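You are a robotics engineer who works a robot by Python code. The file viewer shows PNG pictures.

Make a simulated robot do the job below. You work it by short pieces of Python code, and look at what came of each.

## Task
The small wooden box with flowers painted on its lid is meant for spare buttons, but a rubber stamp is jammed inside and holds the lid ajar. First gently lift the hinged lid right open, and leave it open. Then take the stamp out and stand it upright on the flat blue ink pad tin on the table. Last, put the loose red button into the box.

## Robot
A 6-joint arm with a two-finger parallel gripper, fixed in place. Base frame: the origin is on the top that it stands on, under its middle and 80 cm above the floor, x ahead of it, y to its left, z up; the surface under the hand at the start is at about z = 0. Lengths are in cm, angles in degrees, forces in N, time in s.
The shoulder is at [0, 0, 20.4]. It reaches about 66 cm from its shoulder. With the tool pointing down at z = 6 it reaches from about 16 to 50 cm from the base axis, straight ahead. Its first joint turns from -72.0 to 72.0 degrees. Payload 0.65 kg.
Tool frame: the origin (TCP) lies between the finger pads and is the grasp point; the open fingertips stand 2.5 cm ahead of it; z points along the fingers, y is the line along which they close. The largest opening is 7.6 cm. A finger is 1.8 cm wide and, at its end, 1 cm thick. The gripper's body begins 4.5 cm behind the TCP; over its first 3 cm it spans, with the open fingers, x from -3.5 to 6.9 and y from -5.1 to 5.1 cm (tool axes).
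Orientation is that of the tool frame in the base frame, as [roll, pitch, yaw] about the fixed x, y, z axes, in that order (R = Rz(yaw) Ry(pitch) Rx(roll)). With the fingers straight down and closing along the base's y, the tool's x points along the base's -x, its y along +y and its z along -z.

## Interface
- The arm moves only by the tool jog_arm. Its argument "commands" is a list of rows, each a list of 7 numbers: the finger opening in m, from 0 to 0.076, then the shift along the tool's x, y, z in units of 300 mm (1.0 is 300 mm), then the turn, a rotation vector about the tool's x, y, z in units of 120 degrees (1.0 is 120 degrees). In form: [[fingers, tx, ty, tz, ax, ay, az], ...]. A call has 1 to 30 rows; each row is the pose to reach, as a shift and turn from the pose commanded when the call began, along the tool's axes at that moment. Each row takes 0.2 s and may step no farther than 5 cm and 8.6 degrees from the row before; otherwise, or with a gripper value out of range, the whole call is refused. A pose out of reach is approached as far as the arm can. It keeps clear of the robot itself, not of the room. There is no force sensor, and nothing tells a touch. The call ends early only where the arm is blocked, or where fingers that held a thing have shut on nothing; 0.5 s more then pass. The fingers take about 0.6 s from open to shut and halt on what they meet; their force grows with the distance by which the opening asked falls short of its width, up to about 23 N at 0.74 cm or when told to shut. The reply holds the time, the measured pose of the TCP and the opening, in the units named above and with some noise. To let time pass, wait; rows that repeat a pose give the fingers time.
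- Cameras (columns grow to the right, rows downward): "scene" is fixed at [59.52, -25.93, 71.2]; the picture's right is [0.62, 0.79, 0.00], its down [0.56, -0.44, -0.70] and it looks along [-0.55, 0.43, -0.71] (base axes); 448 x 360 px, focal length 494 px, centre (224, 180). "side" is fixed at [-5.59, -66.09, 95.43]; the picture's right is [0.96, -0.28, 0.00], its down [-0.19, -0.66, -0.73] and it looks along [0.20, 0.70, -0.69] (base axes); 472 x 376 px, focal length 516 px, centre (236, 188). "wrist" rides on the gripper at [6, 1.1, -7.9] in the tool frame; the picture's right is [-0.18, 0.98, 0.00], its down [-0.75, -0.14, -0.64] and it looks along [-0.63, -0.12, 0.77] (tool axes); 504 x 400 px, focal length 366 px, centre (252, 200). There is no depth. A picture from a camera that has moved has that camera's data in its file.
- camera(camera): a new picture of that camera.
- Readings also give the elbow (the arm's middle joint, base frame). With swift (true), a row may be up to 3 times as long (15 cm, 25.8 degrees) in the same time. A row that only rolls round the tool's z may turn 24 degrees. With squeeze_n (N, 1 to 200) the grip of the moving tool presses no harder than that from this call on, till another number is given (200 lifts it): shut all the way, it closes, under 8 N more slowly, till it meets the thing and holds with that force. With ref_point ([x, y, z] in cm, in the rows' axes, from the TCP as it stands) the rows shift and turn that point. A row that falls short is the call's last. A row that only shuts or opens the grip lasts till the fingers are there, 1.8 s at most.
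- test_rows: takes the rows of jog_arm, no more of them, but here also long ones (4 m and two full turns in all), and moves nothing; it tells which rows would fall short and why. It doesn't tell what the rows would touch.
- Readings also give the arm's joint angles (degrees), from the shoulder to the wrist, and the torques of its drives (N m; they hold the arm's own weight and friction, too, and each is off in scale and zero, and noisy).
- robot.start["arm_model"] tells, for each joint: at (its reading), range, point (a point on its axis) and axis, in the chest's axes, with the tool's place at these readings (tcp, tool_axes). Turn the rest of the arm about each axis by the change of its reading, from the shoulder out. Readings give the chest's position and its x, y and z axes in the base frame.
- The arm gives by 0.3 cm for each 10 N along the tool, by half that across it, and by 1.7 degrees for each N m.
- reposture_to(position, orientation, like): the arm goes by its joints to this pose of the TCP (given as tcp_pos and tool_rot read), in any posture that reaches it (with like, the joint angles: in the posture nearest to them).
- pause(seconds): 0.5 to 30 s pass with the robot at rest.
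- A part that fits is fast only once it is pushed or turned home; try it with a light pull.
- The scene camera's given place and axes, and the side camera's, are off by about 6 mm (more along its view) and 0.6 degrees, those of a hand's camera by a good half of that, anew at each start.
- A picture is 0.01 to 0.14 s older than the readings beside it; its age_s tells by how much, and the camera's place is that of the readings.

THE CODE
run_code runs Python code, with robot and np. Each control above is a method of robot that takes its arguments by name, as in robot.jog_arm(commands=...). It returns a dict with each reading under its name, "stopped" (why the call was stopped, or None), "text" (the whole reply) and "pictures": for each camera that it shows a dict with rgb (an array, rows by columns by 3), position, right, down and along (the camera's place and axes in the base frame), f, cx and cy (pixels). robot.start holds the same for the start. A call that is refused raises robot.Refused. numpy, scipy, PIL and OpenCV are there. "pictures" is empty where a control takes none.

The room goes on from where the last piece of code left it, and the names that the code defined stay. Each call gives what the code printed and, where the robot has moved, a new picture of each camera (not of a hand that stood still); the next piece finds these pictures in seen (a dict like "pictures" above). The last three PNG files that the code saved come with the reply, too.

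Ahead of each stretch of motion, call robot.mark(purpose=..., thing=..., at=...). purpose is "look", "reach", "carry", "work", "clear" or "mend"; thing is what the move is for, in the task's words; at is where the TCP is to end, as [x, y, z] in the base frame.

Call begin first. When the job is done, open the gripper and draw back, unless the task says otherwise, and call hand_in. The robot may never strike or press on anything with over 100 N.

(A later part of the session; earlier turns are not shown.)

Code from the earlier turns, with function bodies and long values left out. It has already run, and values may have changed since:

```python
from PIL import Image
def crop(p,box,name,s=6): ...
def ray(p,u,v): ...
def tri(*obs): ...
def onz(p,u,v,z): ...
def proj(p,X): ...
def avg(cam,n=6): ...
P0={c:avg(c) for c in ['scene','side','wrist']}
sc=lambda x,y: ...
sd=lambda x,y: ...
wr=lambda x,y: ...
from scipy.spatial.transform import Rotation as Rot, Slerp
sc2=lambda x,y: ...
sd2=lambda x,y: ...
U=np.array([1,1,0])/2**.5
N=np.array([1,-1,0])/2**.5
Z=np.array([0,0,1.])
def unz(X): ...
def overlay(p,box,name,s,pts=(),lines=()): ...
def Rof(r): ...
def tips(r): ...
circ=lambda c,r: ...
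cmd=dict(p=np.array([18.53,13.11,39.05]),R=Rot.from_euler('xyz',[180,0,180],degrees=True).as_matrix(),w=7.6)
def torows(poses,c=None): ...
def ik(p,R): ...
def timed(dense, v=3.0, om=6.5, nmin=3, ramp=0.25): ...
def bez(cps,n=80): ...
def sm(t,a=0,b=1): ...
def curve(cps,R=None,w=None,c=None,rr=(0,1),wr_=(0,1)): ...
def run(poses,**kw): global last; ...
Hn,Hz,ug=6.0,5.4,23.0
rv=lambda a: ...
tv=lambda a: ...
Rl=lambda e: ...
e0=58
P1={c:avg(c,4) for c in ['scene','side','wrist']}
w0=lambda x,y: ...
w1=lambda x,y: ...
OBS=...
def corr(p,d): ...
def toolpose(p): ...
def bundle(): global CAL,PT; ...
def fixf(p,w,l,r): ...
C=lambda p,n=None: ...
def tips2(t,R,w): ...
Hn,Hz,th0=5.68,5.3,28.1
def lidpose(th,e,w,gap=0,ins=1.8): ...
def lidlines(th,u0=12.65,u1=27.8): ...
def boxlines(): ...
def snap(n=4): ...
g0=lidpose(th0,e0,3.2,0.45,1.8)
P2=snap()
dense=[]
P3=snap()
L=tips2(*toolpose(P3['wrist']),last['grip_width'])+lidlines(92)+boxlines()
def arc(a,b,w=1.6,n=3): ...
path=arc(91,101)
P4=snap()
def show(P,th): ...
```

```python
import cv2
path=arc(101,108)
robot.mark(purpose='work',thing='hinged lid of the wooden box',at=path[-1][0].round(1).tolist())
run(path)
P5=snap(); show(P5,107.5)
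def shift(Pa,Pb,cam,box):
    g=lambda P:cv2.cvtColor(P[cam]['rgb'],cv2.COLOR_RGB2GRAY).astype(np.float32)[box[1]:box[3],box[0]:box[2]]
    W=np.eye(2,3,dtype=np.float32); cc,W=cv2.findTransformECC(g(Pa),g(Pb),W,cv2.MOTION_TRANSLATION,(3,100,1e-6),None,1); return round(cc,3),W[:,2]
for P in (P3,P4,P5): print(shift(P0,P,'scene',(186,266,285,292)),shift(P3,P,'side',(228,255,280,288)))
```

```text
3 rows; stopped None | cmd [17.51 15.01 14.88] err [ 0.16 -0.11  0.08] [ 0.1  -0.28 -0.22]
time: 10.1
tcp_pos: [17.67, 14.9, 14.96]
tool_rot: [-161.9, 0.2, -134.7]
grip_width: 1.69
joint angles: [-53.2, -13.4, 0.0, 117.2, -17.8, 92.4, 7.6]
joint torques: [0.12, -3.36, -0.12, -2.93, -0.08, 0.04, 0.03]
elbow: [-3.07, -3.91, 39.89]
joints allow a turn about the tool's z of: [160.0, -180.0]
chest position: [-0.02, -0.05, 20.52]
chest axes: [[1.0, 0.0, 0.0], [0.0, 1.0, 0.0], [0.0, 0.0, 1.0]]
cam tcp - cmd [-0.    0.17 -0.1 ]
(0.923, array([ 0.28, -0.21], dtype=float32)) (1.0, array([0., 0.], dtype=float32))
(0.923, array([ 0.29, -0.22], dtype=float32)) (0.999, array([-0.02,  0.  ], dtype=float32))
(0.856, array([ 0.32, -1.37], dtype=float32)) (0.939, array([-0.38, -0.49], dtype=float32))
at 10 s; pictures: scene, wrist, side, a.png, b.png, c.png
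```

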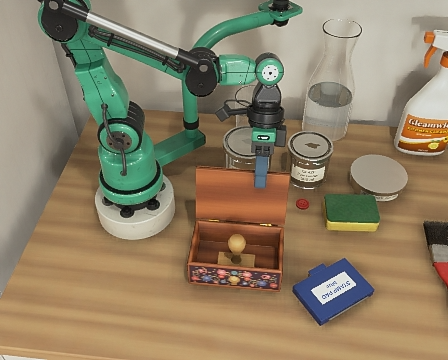

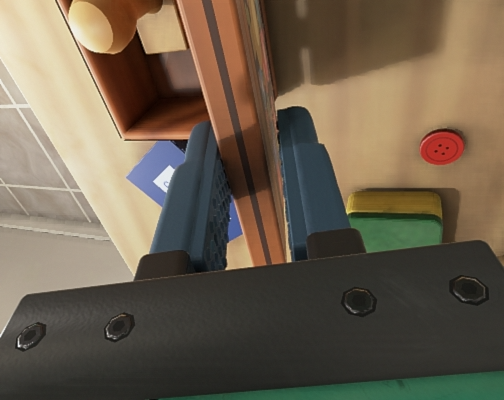

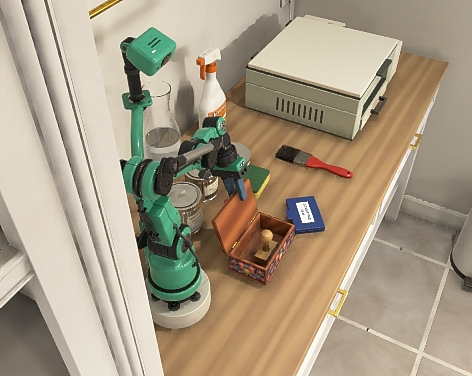

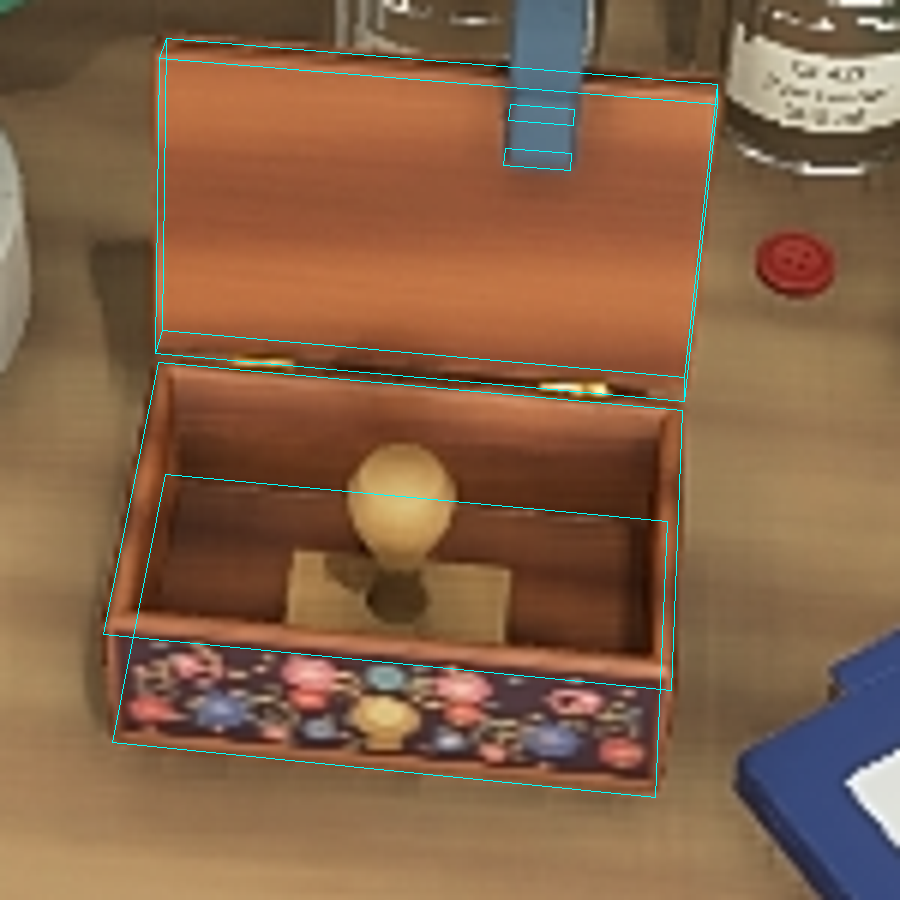

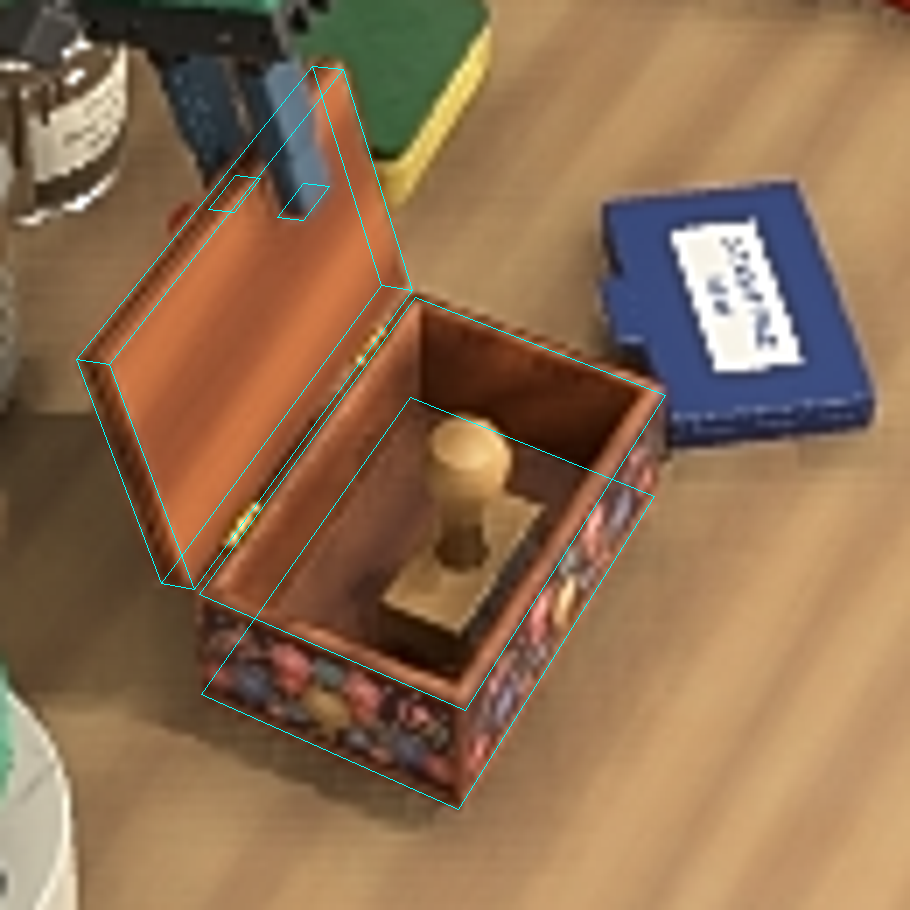

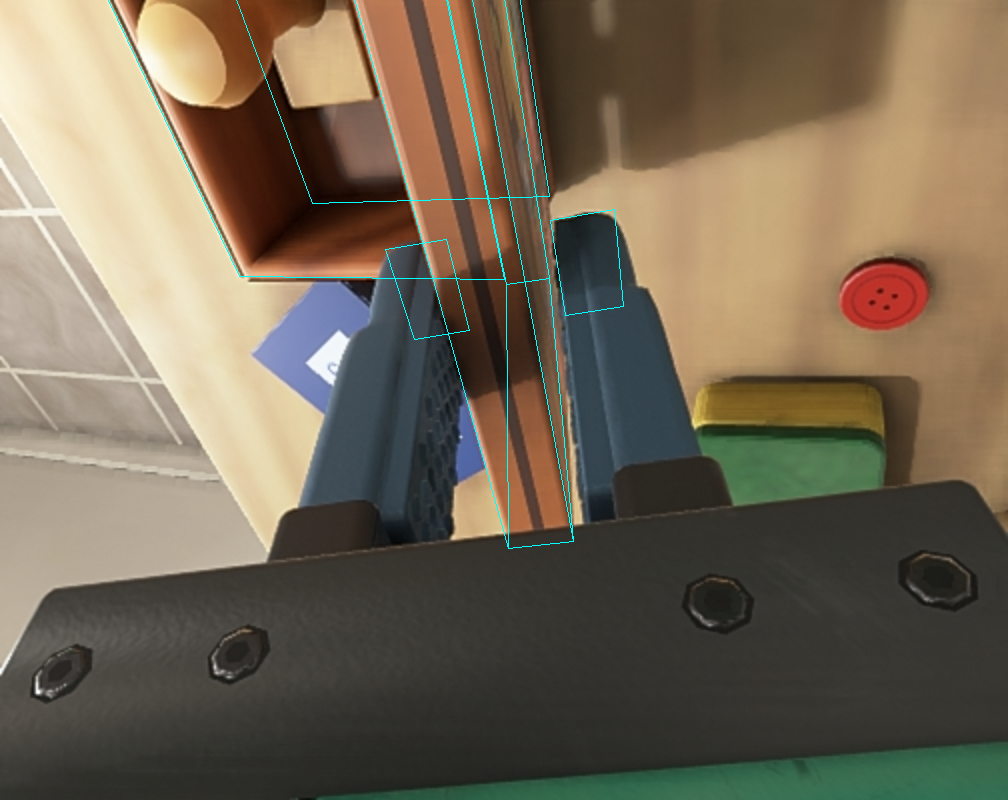

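```python
crop(P4['scene'],(205,225,270,280),'a.png',16)
crop(P4['side'],(245,222,290,272),'b.png',18)
im=Image.new('RGB',(1000,1120))
for i,P in enumerate((P3,P4)): im.paste(Image.fromarray(P['wrist']['rgb']).crop((50,0,193,80)).resize((1001,560),Image.BICUBIC),(0,560*i))
im.save('c.png')
```

```text
at 10 s; pictures: a.png, b.png, c.png
```

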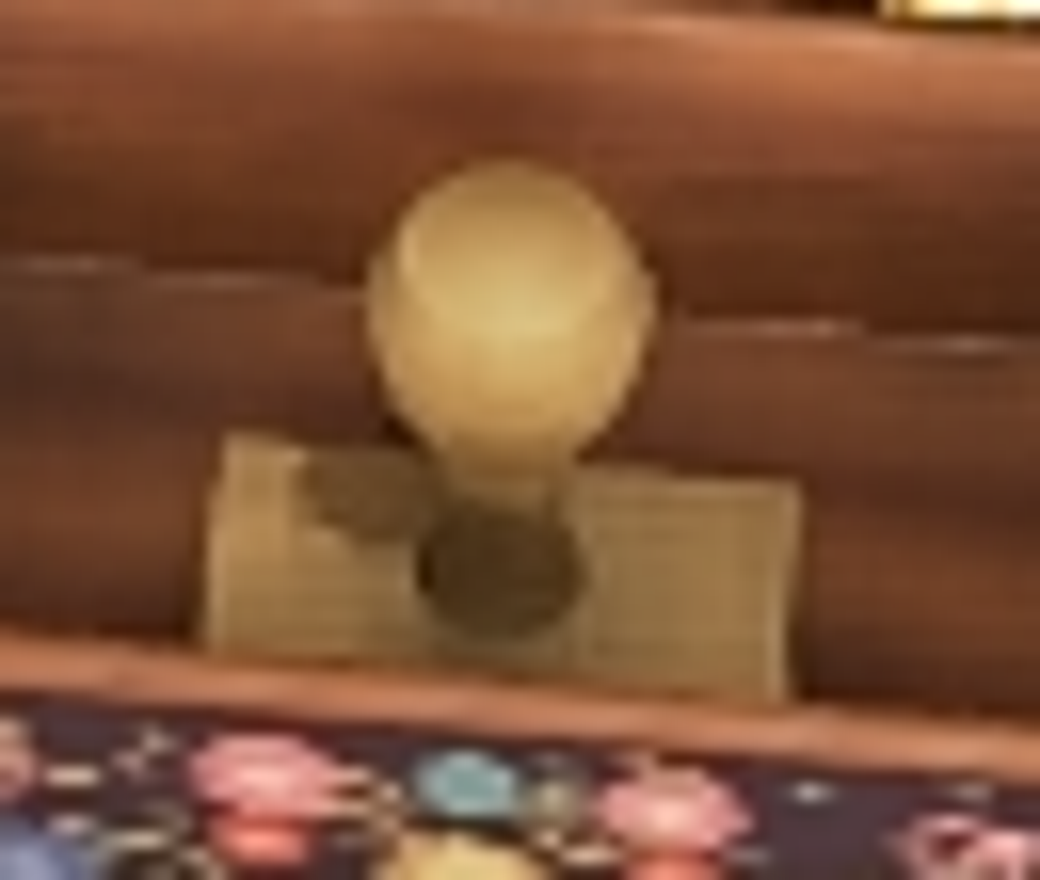

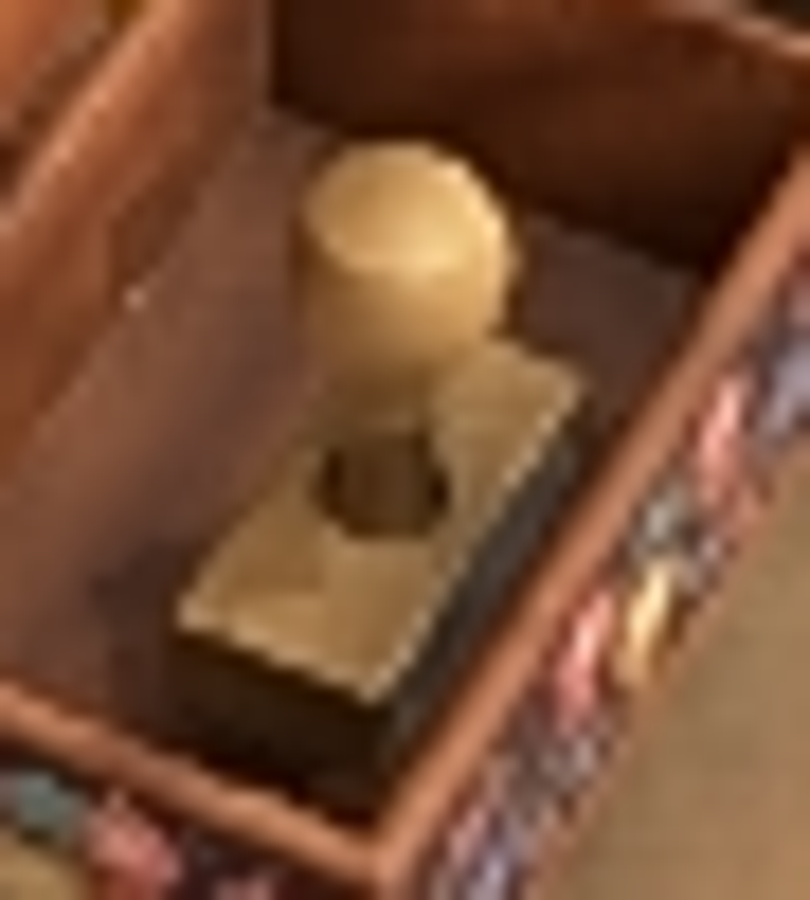

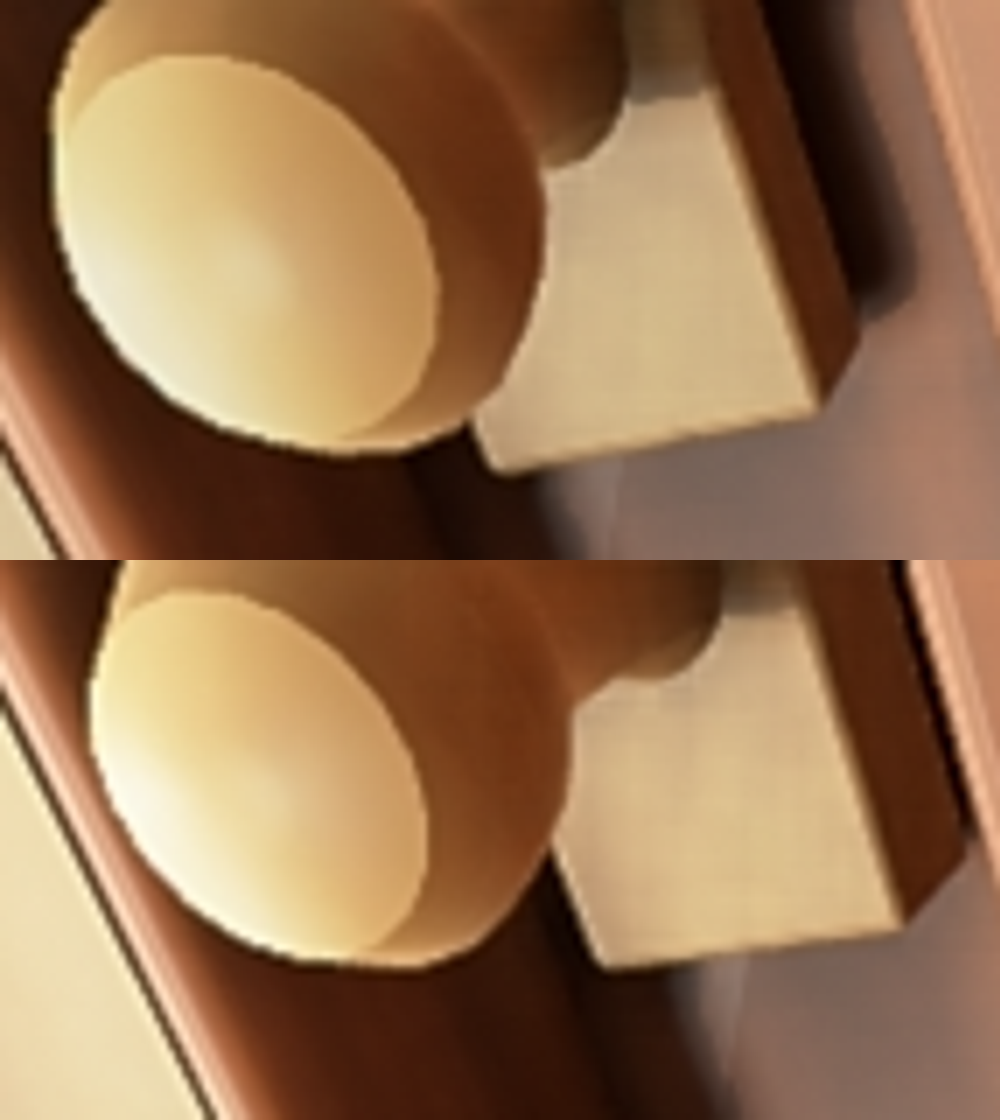

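```python
s4=lambda x,y:(P4['scene'],205+x/16,225+y/16)
d4=lambda x,y:(P4['side'],245+x/18,222+y/18)
w3=lambda x,y:(P3['wrist'],50+x/7,y/7)
w4=lambda x,y:(P4['wrist'],50+x/7,(y-560)/7)
OBS['knobtop']=[s4(513,245),d4(400,210),w3(250,248),w4(260,773)]
OBS['blkBR']=[s4(803,485),w3(820,410),w4(903,925)]
OBS['blkFR']=[d4(588,378),w3(497,476),w4(603,970)]
OBS['blkBL']=[s4(225,432),d4(174,620)]
OBS['button']+= [(P2['wrist'],786.5/2,207/2),(P3['wrist'],819.5/2,251/2),(P4['wrist'],859.5/2,275/2),(P5['wrist'],884/2,298/2)]
bundle()
for k in ['knobtop','blkBR','blkFR','blkBL','button','padFR','padNR','padNL','padFL','boxFLt','boxFRt']: print(k,PT[k],unz(PT[k]))
cz=lambda o,z:onz(C(o[0]),o[1],o[2],z)
print('blkFL',unz(cz(d4(375,703),PT['blkBL'][2])))
a,b=cz(s4(367,305),7.2),cz(s4(657,305),7.2); print('knob dia',np.linalg.norm(a-b),unz((a+b)/2))
print('floor corner',unz(cz(d4(268,108),0.6)),unz(cz(s4(770,328),0.6)))
for o in OBS['button']: print('btn',cz(o,0.45))
s0=lambda x,y:(P0['scene'],x/3,y/3); dd=lambda x,y:(P0['side'],130+x/4,70+y/4)
ctri=lambda *os:tri(*[(C(p),u,v) for p,u,v in os])
print('glaze top',ctri(s0(932,434),dd(285,390)),'paint top',ctri(s0(746,425),dd(212,495)))
print('sponge',ctri(s0(980,660),dd(420,465)),ctri(s0(1140,668),dd(484,378)),ctri(s0(980,660),dd(506,490)),ctri(s0(972,583),dd(420,465)))
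for x,y in [(972,583),(980,660),(1140,668),(1125,585)]: print('sp',cz(s0(x,y),3),unz(cz(s0(x,y),3)))
a,b=cz((P5['wrist'],839/2,298/2),.4),cz((P5['wrist'],929/2,294/2),.4); print('btn dia',np.linalg.norm(a-b))
im=Image.new('RGB',(1200,800))
for i,(P,c) in enumerate(((P1,(379,80)),(P2,(392,103)),(P3,(409,124)),(P4,(429,136)),(P5,(442,147)))): im.paste(Image.fromarray(P['wrist']['rgb']).crop((c[0]-25,c[1]-25,c[0]+25,c[1]+25)).resize((400,400),Image.BICUBIC),(400*(i%3),400*(i//3)))
im.save('c.png')
```

```text
rms 0.7924402864916317 {'scene': array([0.04, 0.12, 0.7 , 0.17, 0.16, 0.04]), 'side': array([ 0.04,  0.11,  0.04,  0.03, -0.19, -0.13]), 'wrist': array([-0.03,  0.01, -0.19, -0.08,  0.42,  0.01])}
knobtop [22.22  6.34  7.88] [20.2  11.23  7.88]
blkBR [23.4   9.51  2.45] [23.27  9.82  2.45]
blkFR [25.54  7.5   2.34] [23.37 12.76  2.34]
blkBL [19.14  5.08  2.51] [17.13  9.94  2.51]
button [18.69 25.74  0.36] [31.42 -4.99  0.36]
padFR [32.87 21.45  1.74] [38.41  8.07  1.74]
padNR [40.03 20.49  1.78] [42.79 13.81  1.78]
padNL [38.64  9.69  1.71] [34.17 20.46  1.71]
padFL [31.52 10.63  1.61] [29.8  14.77  1.61]
boxFLt [19.61 -1.66  5.07] [12.69 15.04  5.07]
boxFRt [30.3  8.9  5.2] [27.72 15.13  5.2 ]
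blkFL [17.12 12.83  2.51]
knob dia 2.9050701361236686 [20.25 11.46  7.2 ]
floor corner [27.03  6.3   0.6 ] [22.74  6.39  0.6 ]
btn [18.76 25.63  0.45]
btn [18.62 25.58  0.45]
btn [18.9  25.85  0.45]
btn [18.75 25.74  0.45]
btn [18.61 25.79  0.45]
btn [18.64 25.6   0.45]
btn [18.64 25.67  0.45]
glaze top (array([13.21, 32.12,  8.11]), [0.08, 0.08]) paint top (array([ 6.53, 22.13,  9.75]), [0.15, 0.15])
sponge (array([22.45, 29.89, -1.26]), [2.04, 2.04]) (array([29.25, 37.57, -1.48]), [1.97, 1.97]) (array([25.74, 24.36,  3.08]), [0.09, 0.09]) (array([21.1 , 28.48,  2.96]), [0.07, 0.07])
sp [21.08 28.54  3.  ] [35.08 -5.28  3.  ]
sp [25.75 24.31  3.  ] [35.4   1.01  3.  ]
sp [32.05 31.31  3.  ] [44.8   0.52  3.  ]
sp [27.11 35.92  3.  ] [44.57 -6.23  3.  ]
btn dia 2.538473579503949
at 10 s; pictures: c.png
```

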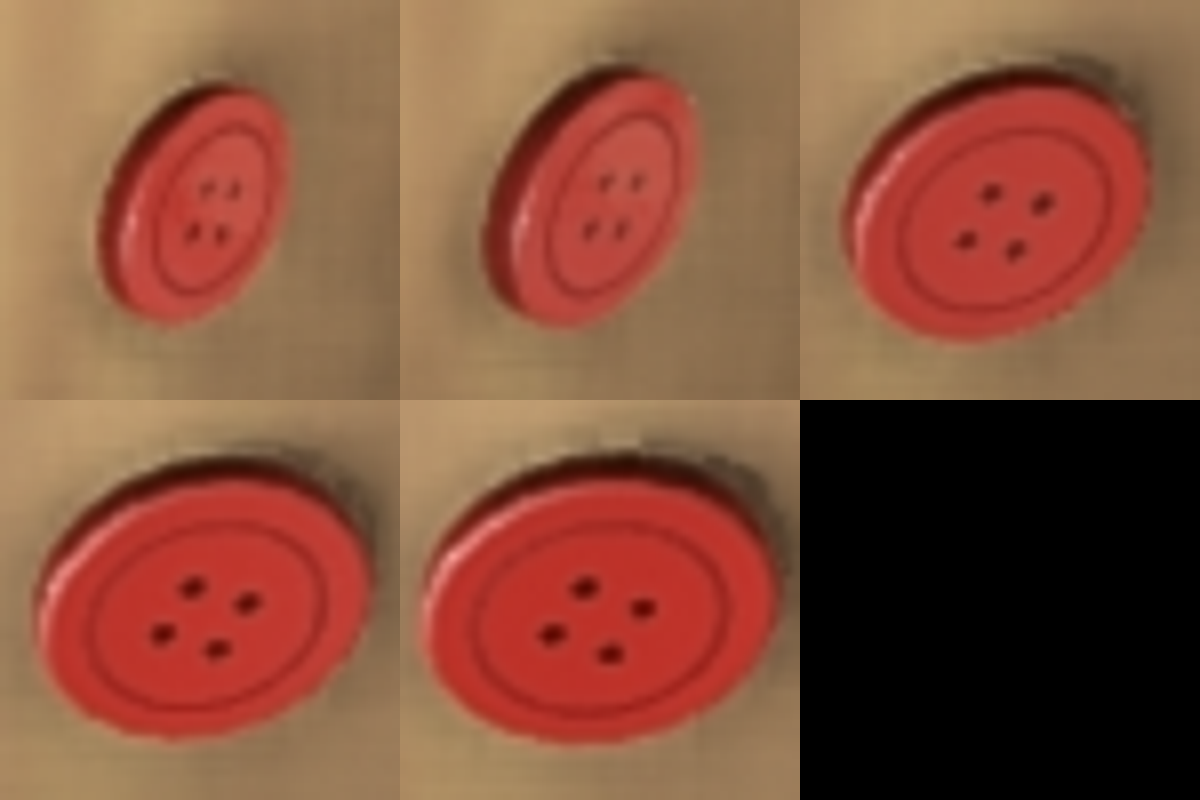

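```python
Ry=lambda yaw:Rot.from_euler('xyz',[180,0,yaw],degrees=True).as_matrix()
knob=20.2*U+11.35*N
q=lidpose(106,106,1.65,0.2,1.8)
robot.mark(purpose='clear',thing='hinged lid of the wooden box',at=(q[0]+3*rv(106)).round(1).tolist())
run([(q[0],q[1],1.6),(q[0],q[1],4.2)])
pre=knob+13*Z
dense=curve([cmd['p']+5.5*rv(104),21.5*U+5*N+21.5*Z,knob+22.5*Z,knob+18*Z,pre],Ry(225),4.2,rr=(0.1,0.7))
path=timed(dense,v=1.8,om=5)
for p,R,w in path:
    tp=p+R@np.array([0,2.1,2.5]); tq=p+R@np.array([0,3.1,2.5]); print(unz(p),unz(tp),unz(tq))
print([unz(x) for x in lidlines(106)[0]])
```

```text
2 rows; stopped None | cmd [17.75 14.78 15.01] err [0.01 0.08 0.07] [ 0.2   0.04 -0.22]
time: 11.2
tcp_pos: [17.76, 14.86, 15.08]
tool_rot: [-163.8, -0.1, -134.8]
grip_width: 4.13
joint angles: [-51.3, -13.9, 0.0, 116.1, -16.0, 91.8, 5.8]
joint torques: [-0.31, -3.31, -0.06, -2.99, -0.21, 0.02, 0.02]
elbow: [-3.06, -3.58, 39.85]
joints allow a turn about the tool's z of: [160.0, -170.0]
chest position: [-0.02, -0.05, 20.52]
chest axes: [[1.0, 0.0, 0.0], [0.0, 1.0, 0.0], [0.0, 0.0, 1.0]]
[23.    2.05 15.24] [23.    0.72 12.25] [23.   -0.24 11.98]
[22.98  1.94 15.91] [22.98  0.61 12.93] [22.98 -0.35 12.65]
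[22.9   1.92 17.05] [22.9   0.59 14.06] [22.9  -0.37 13.79]
[22.64  2.41 18.52] [22.64  0.98 15.58] [22.64  0.01 15.34]
[22.24  3.54 19.71] [22.24  1.98 16.84] [22.24  1.   16.64]
[21.78  5.02 20.41] [21.78  3.34 17.61] [21.78  2.35 17.45]
[21.34  6.64 20.66] [21.34  4.84 17.94] [21.34  3.85 17.82]
[20.92  8.27 20.43] [20.92  6.35 17.79] [20.92  5.35 17.72]
[20.57  9.71 19.6 ] [20.57  7.66 17.06] [20.57  6.66 17.04]
[20.35 10.68 18.23] [20.35  8.58 15.73] [20.35  7.58 15.73]
[20.24 11.15 16.6 ] [20.24  9.05 14.1 ] [20.24  8.05 14.1 ]
[20.21 11.32 15.04] [20.21  9.22 12.54] [20.21  8.22 12.54]
[20.2  11.35 13.9 ] [20.2   9.25 11.4 ] [20.2   8.25 11.4 ]
[20.2  11.35 13.22] [20.2   9.25 10.72] [20.2   8.25 10.72]
[20.2  11.35 13.  ] [20.2   9.25 10.5 ] [20.2   8.25 10.5 ]
[array([12.65,  5.51,  5.41]), array([12.65,  2.9 , 14.51]), array([12.65,  1.7 , 14.17]), array([12.65,  4.31,  5.06]), array([12.65,  5.51,  5.41])]
at 11 s; pictures: scene, wrist, side
```

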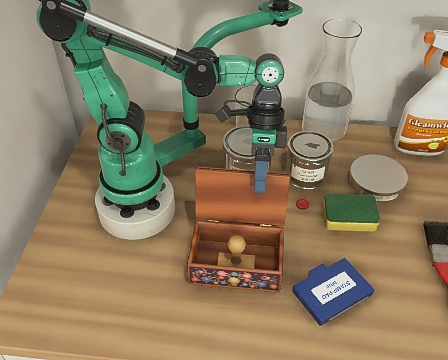

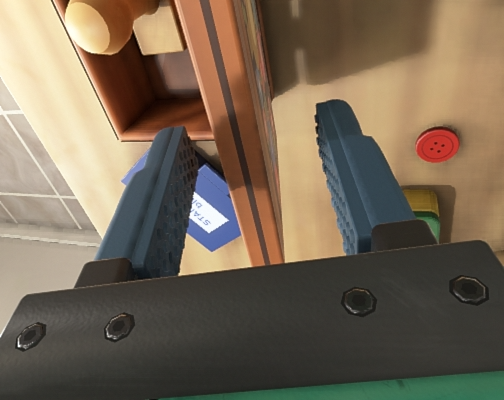

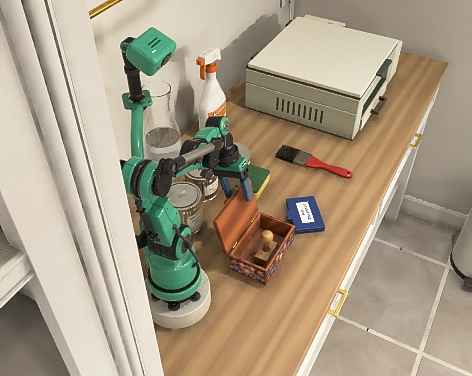

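```python
P6=snap(3); print(shift(P3,P6,'scene',(186,266,285,292)))
print(robot.test_rows(commands=torows(path))['text'])
robot.mark(purpose='reach',thing='rubber stamp',at=(knob+7.9*Z).round(1).tolist())
run(path)
P7=snap()
def body(t,R,z=-4.5): return [[t+R@np.array([a,b,z]) for a,b in [(-3.5,-5.1),(6.9,-5.1),(6.9,5.1),(-3.5,5.1),(-3.5,-5.1)]]]
L=tips2(*toolpose(P7['wrist']),last['grip_width'])+lidlines(106)+boxlines()+[circ(PT['knobtop'],1.1)]
overlay(C(P7['scene']),(160,130,320,310),'a.png',6,lines=L+body(*toolpose(P7['wrist'])))
overlay(C(P7['side']),(200,150,330,300),'b.png',7,lines=L+body(*toolpose(P7['wrist'])))
overlay(C(P7['wrist']),(0,0,504,400),'c.png',2,lines=L)
```

```text
cam tcp - cmd [ 0.02  0.24 -0.12]
(0.996, array([ 0.07, -0.06], dtype=float32))
every row is in reach
15 rows; stopped None | cmd [22.31  6.26 13.  ] err [ 0.05  0.04 -0.03] [ 0.1 -0.1 -0.3]
time: 14.5
tcp_pos: [22.36, 6.3, 12.97]
tool_rot: [-179.9, 0.1, -134.7]
grip_width: 4.13
joint angles: [-15.7, -11.2, 0.0, 121.2, -0.1, 89.9, -29.5]
joint torques: [-0.18, -3.59, -0.16, -3.04, 0.03, 0.0, 0.02]
elbow: [-4.18, -1.07, 39.93]
joints allow a turn about the tool's z of: [200.0, -140.0]
chest position: [-0.02, -0.05, 20.52]
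chest axes: [[1.0, 0.0, 0.0], [0.0, 1.0, 0.0], [0.0, 0.0, 1.0]]
cam tcp - cmd [0.04 0.2  0.04]
at 15 s; pictures: scene, wrist, side, a.png, b.png, c.png
```

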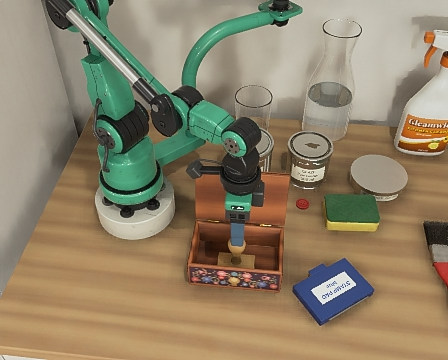

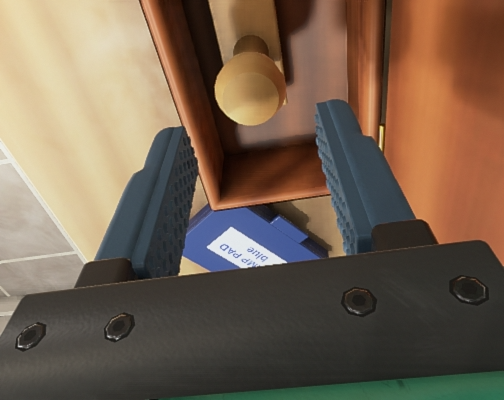

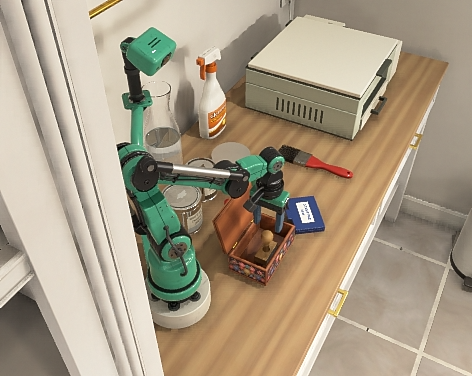

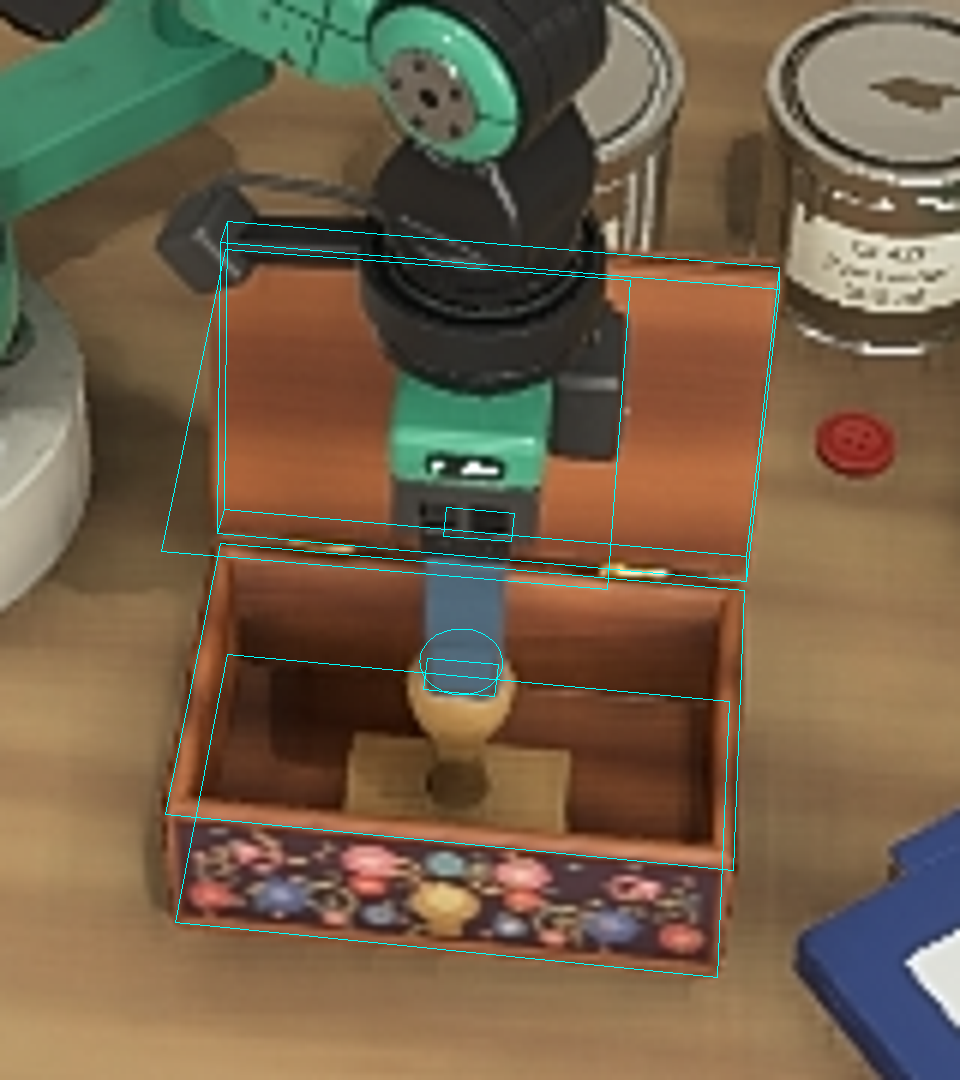

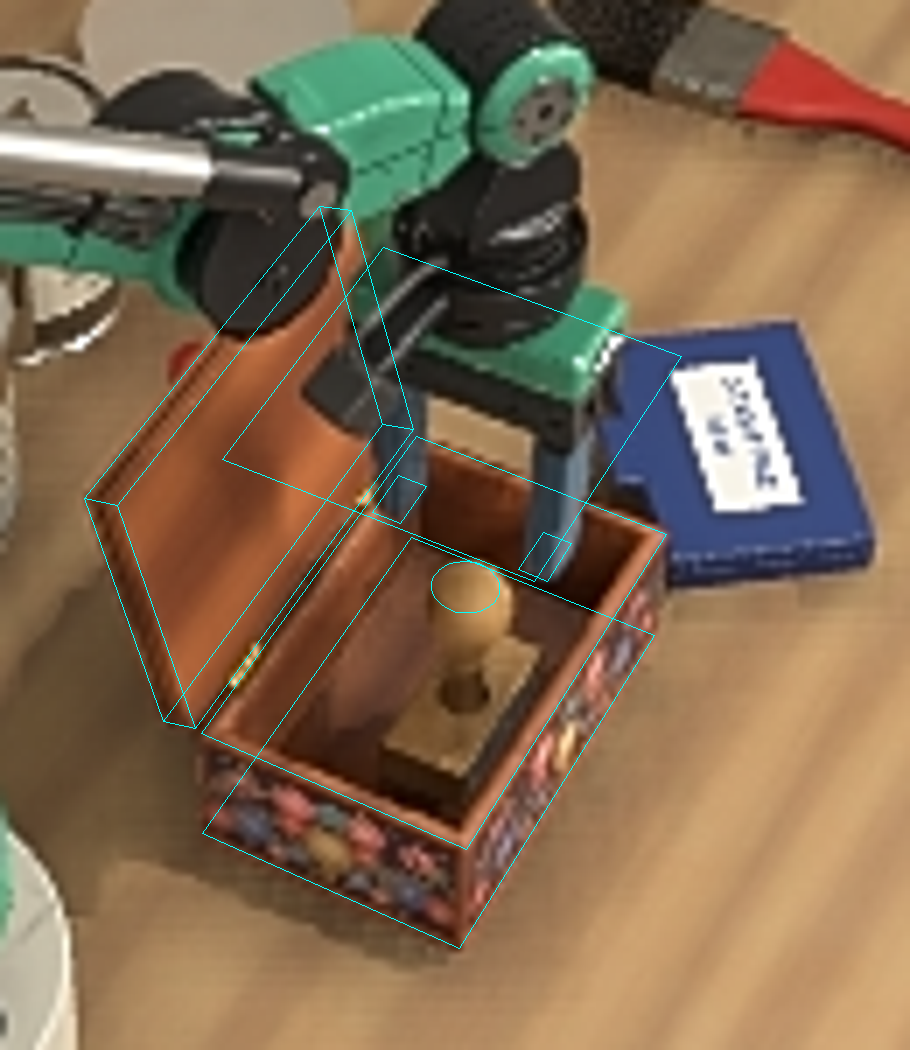

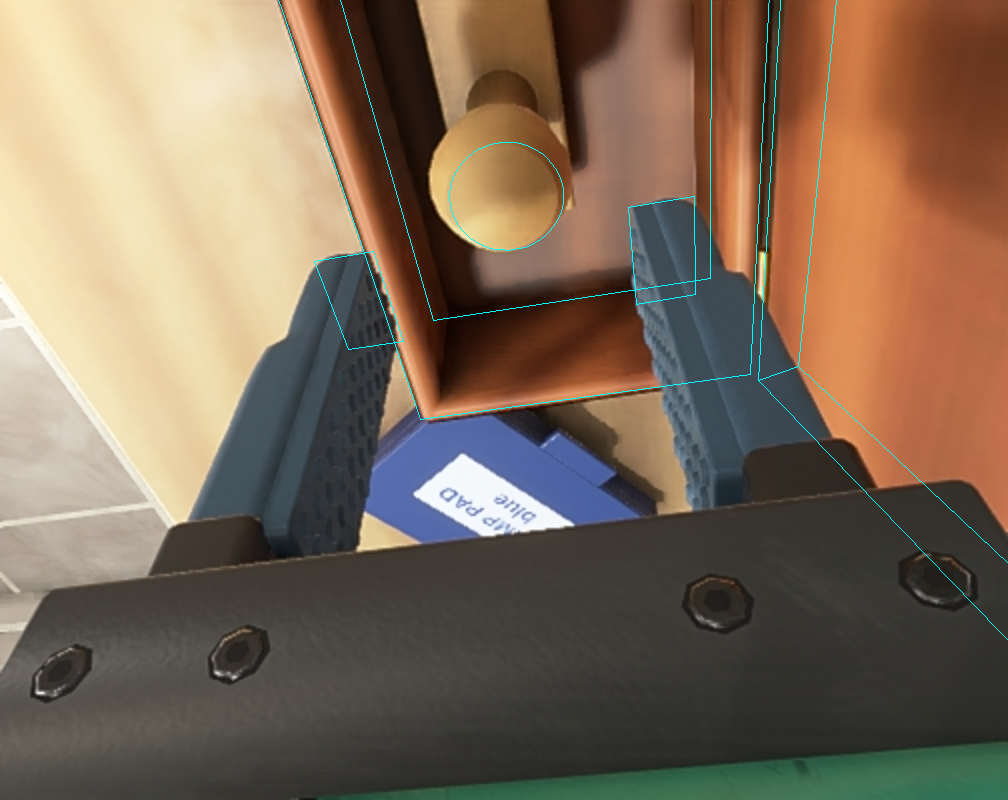

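```python
gs=20.1*U+11.4*N+7.9*Z
robot.mark(purpose='reach',thing='rubber stamp',at=gs.round(1).tolist())
path=timed(curve([gs+2*Z,gs]),v=1.4)
run(path+[(gs,Ry(225),0.0)],squeeze_n=12)
P8=snap()
L=tips2(*toolpose(P8['wrist']),last['grip_width'])
crop(P8['scene'],(160,150,320,310),'a.png',6)
crop(P8['side'],(200,170,330,300),'b.png',7)
overlay(C(P8['wrist']),(0,0,504,400),'c.png',2,lines=L+[circ(PT['knobtop'],1.1)])
```

```text
6 rows; stopped None | cmd [22.27  6.15  7.9 ] err [0.05 0.16 0.12] [ 0.1 -0.1 -0.3]
time: 17.2
tcp_pos: [22.32, 6.31, 8.02]
tool_rot: [-179.9, 0.1, -134.7]
grip_width: 2.77
joint angles: [-15.6, 2.4, 0.0, 142.2, -0.1, 89.9, -29.6]
joint torques: [-0.05, -4.33, -0.16, -2.49, -0.01, -0.01, 0.01]
elbow: [0.74, 0.04, 40.72]
joints allow a turn about the tool's z of: [200.0, -140.0]
chest position: [-0.02, -0.05, 20.52]
chest axes: [[1.0, 0.0, 0.0], [0.0, 1.0, 0.0], [0.0, 0.0, 1.0]]
cam tcp - cmd [ 0.06  0.28 -0.05]
at 17 s; pictures: scene, wrist, side, a.png, b.png, c.png
```

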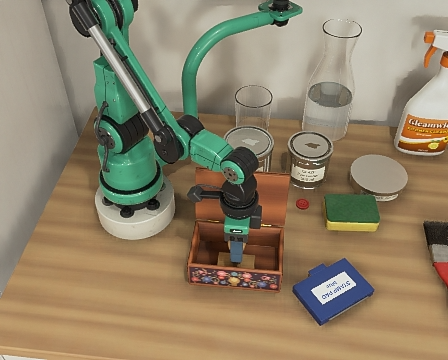

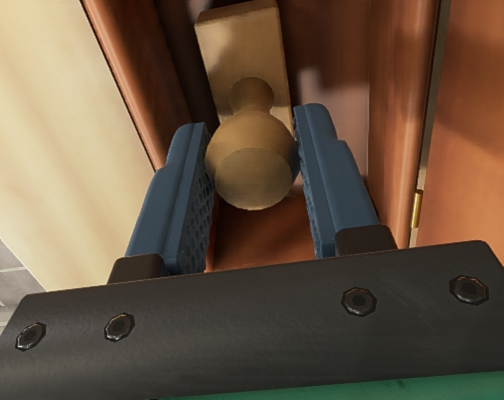

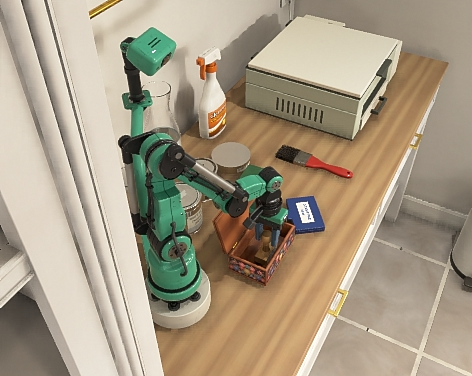

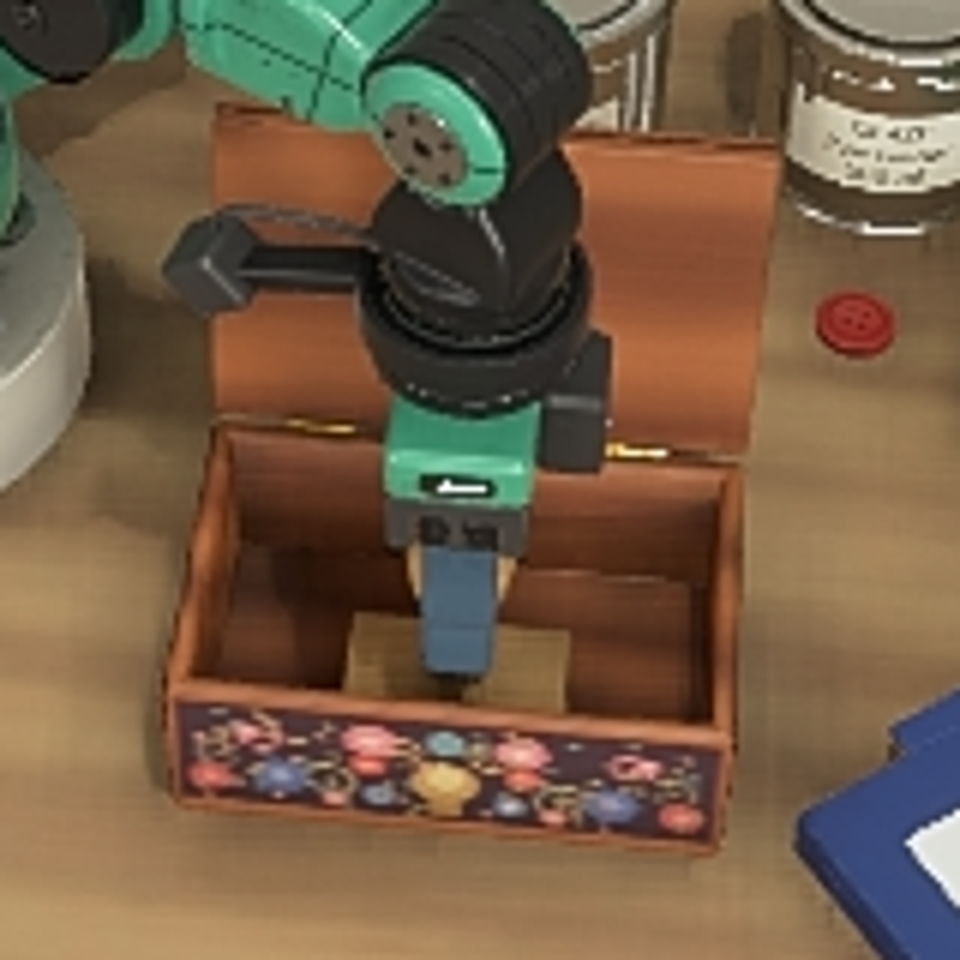

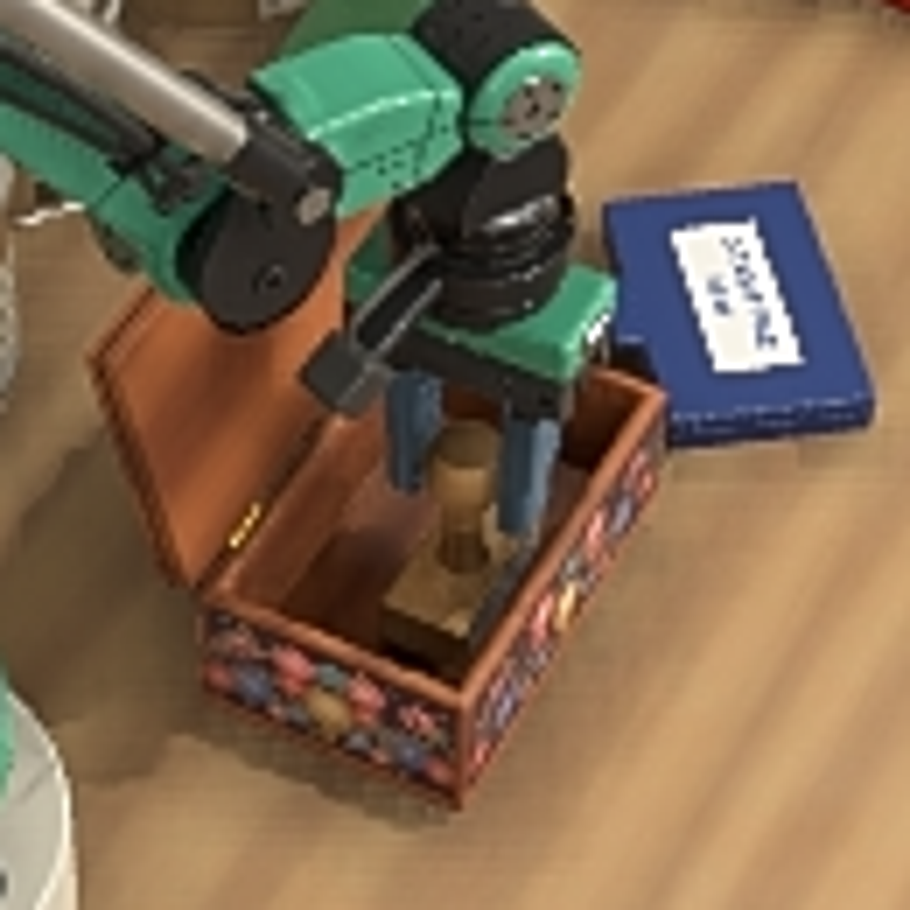

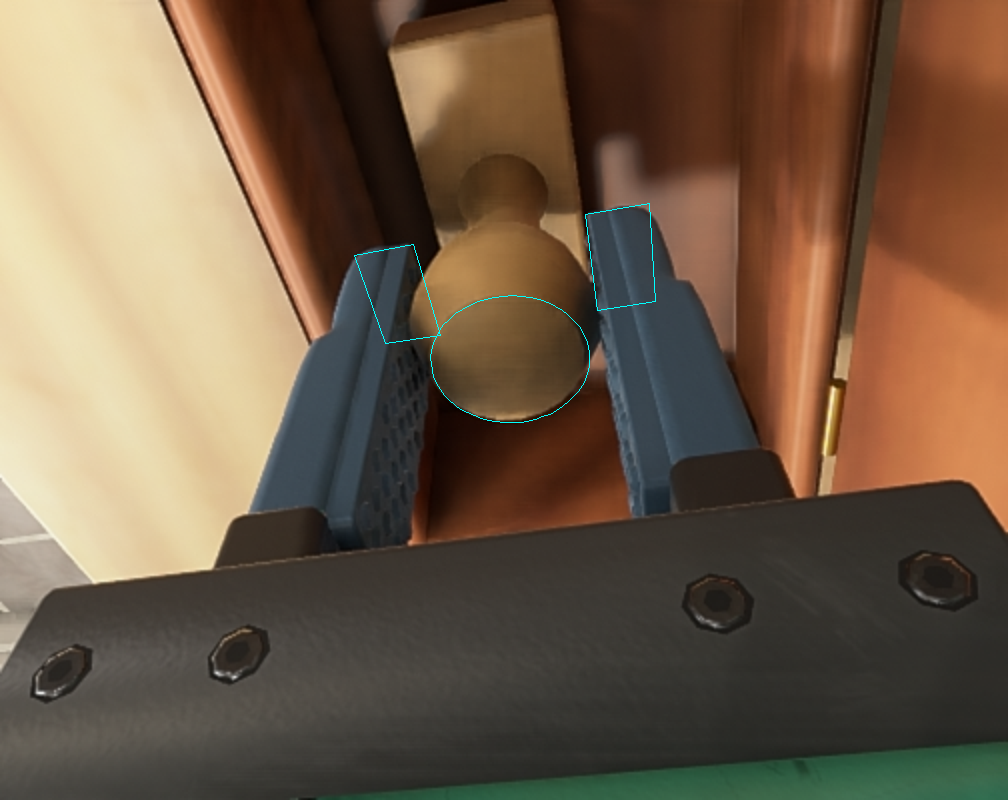

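```python
padc=np.mean([PT[k] for k in('padFR','padNR','padNL','padFL')],0); print(padc)
pl=np.array([padc[0]-0.03,padc[1]-0.2,9.05]); ab=pl+2.0*Z
dense=curve([gs+7*Z,gs+13*Z,ab+10*Z,ab+4*Z,ab],Ry(262.6),0.0,rr=(0.25,0.8))
path=timed(dense,v=2.0,om=6)
for p,R,w in path: print(unz(p))
t=robot.test_rows(commands=torows(path))['text']; print(t)
assert all(p[2]>14 or unz(p)[0]<22 or unz(p)[0]>33 for p,_,_ in path) and 'every' in t
robot.mark(purpose='carry',thing='rubber stamp',at=pl.round(1).tolist())
run(path)
P9=snap()
crop(P9['scene'],(285,240,385,335),'a.png',10)
crop(P9['side'],(275,165,345,245),'b.png',12)
crop(P9['wrist'],(0,0,504,400),'c.png',2)
```

```text
[35.76 15.57  1.71]
[20.1  11.4   8.11]
[20.1  11.4   8.73]
[20.12 11.4   9.76]
[20.23 11.42 11.19]
[20.59 11.49 12.99]
[21.36 11.64 14.77]
[22.58 11.86 16.26]
[24.15 12.16 17.36]
[25.94 12.49 18.05]
[27.82 12.85 18.36]
[29.74 13.2  18.32]
[31.61 13.55 17.91]
[33.34 13.88 17.1 ]
[34.79 14.15 15.83]
[35.7  14.32 14.27]
[36.04 14.38 12.88]
[36.12 14.4  11.86]
[36.13 14.4  11.25]
[36.13 14.4  11.05]
every row is in reach
19 rows; stopped None | cmd [35.73 15.37 11.05] err [0.03 0.1  0.01] [-0.2 -0.   0.3]
time: 21.3
tcp_pos: [35.76, 15.47, 11.06]
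tool_rot: [179.8, 0.0, -97.7]
grip_width: 2.77
joint angles: [-23.3, 34.5, 0.0, 117.6, 0.1, 90.1, -59.0]
joint torques: [-0.21, -8.72, -0.06, -3.08, 0.01, 0.0, 0.03]
elbow: [10.48, 4.45, 36.97]
joints allow a turn about the tool's z of: [230.0, -110.0]
chest position: [-0.02, -0.05, 20.52]
chest axes: [[1.0, 0.0, 0.0], [0.0, 1.0, 0.0], [0.0, 0.0, 1.0]]
cam tcp - cmd [ 0.05  0.26 -0.07]
at 21 s; pictures: scene, wrist, side, a.png, b.png, c.png
```

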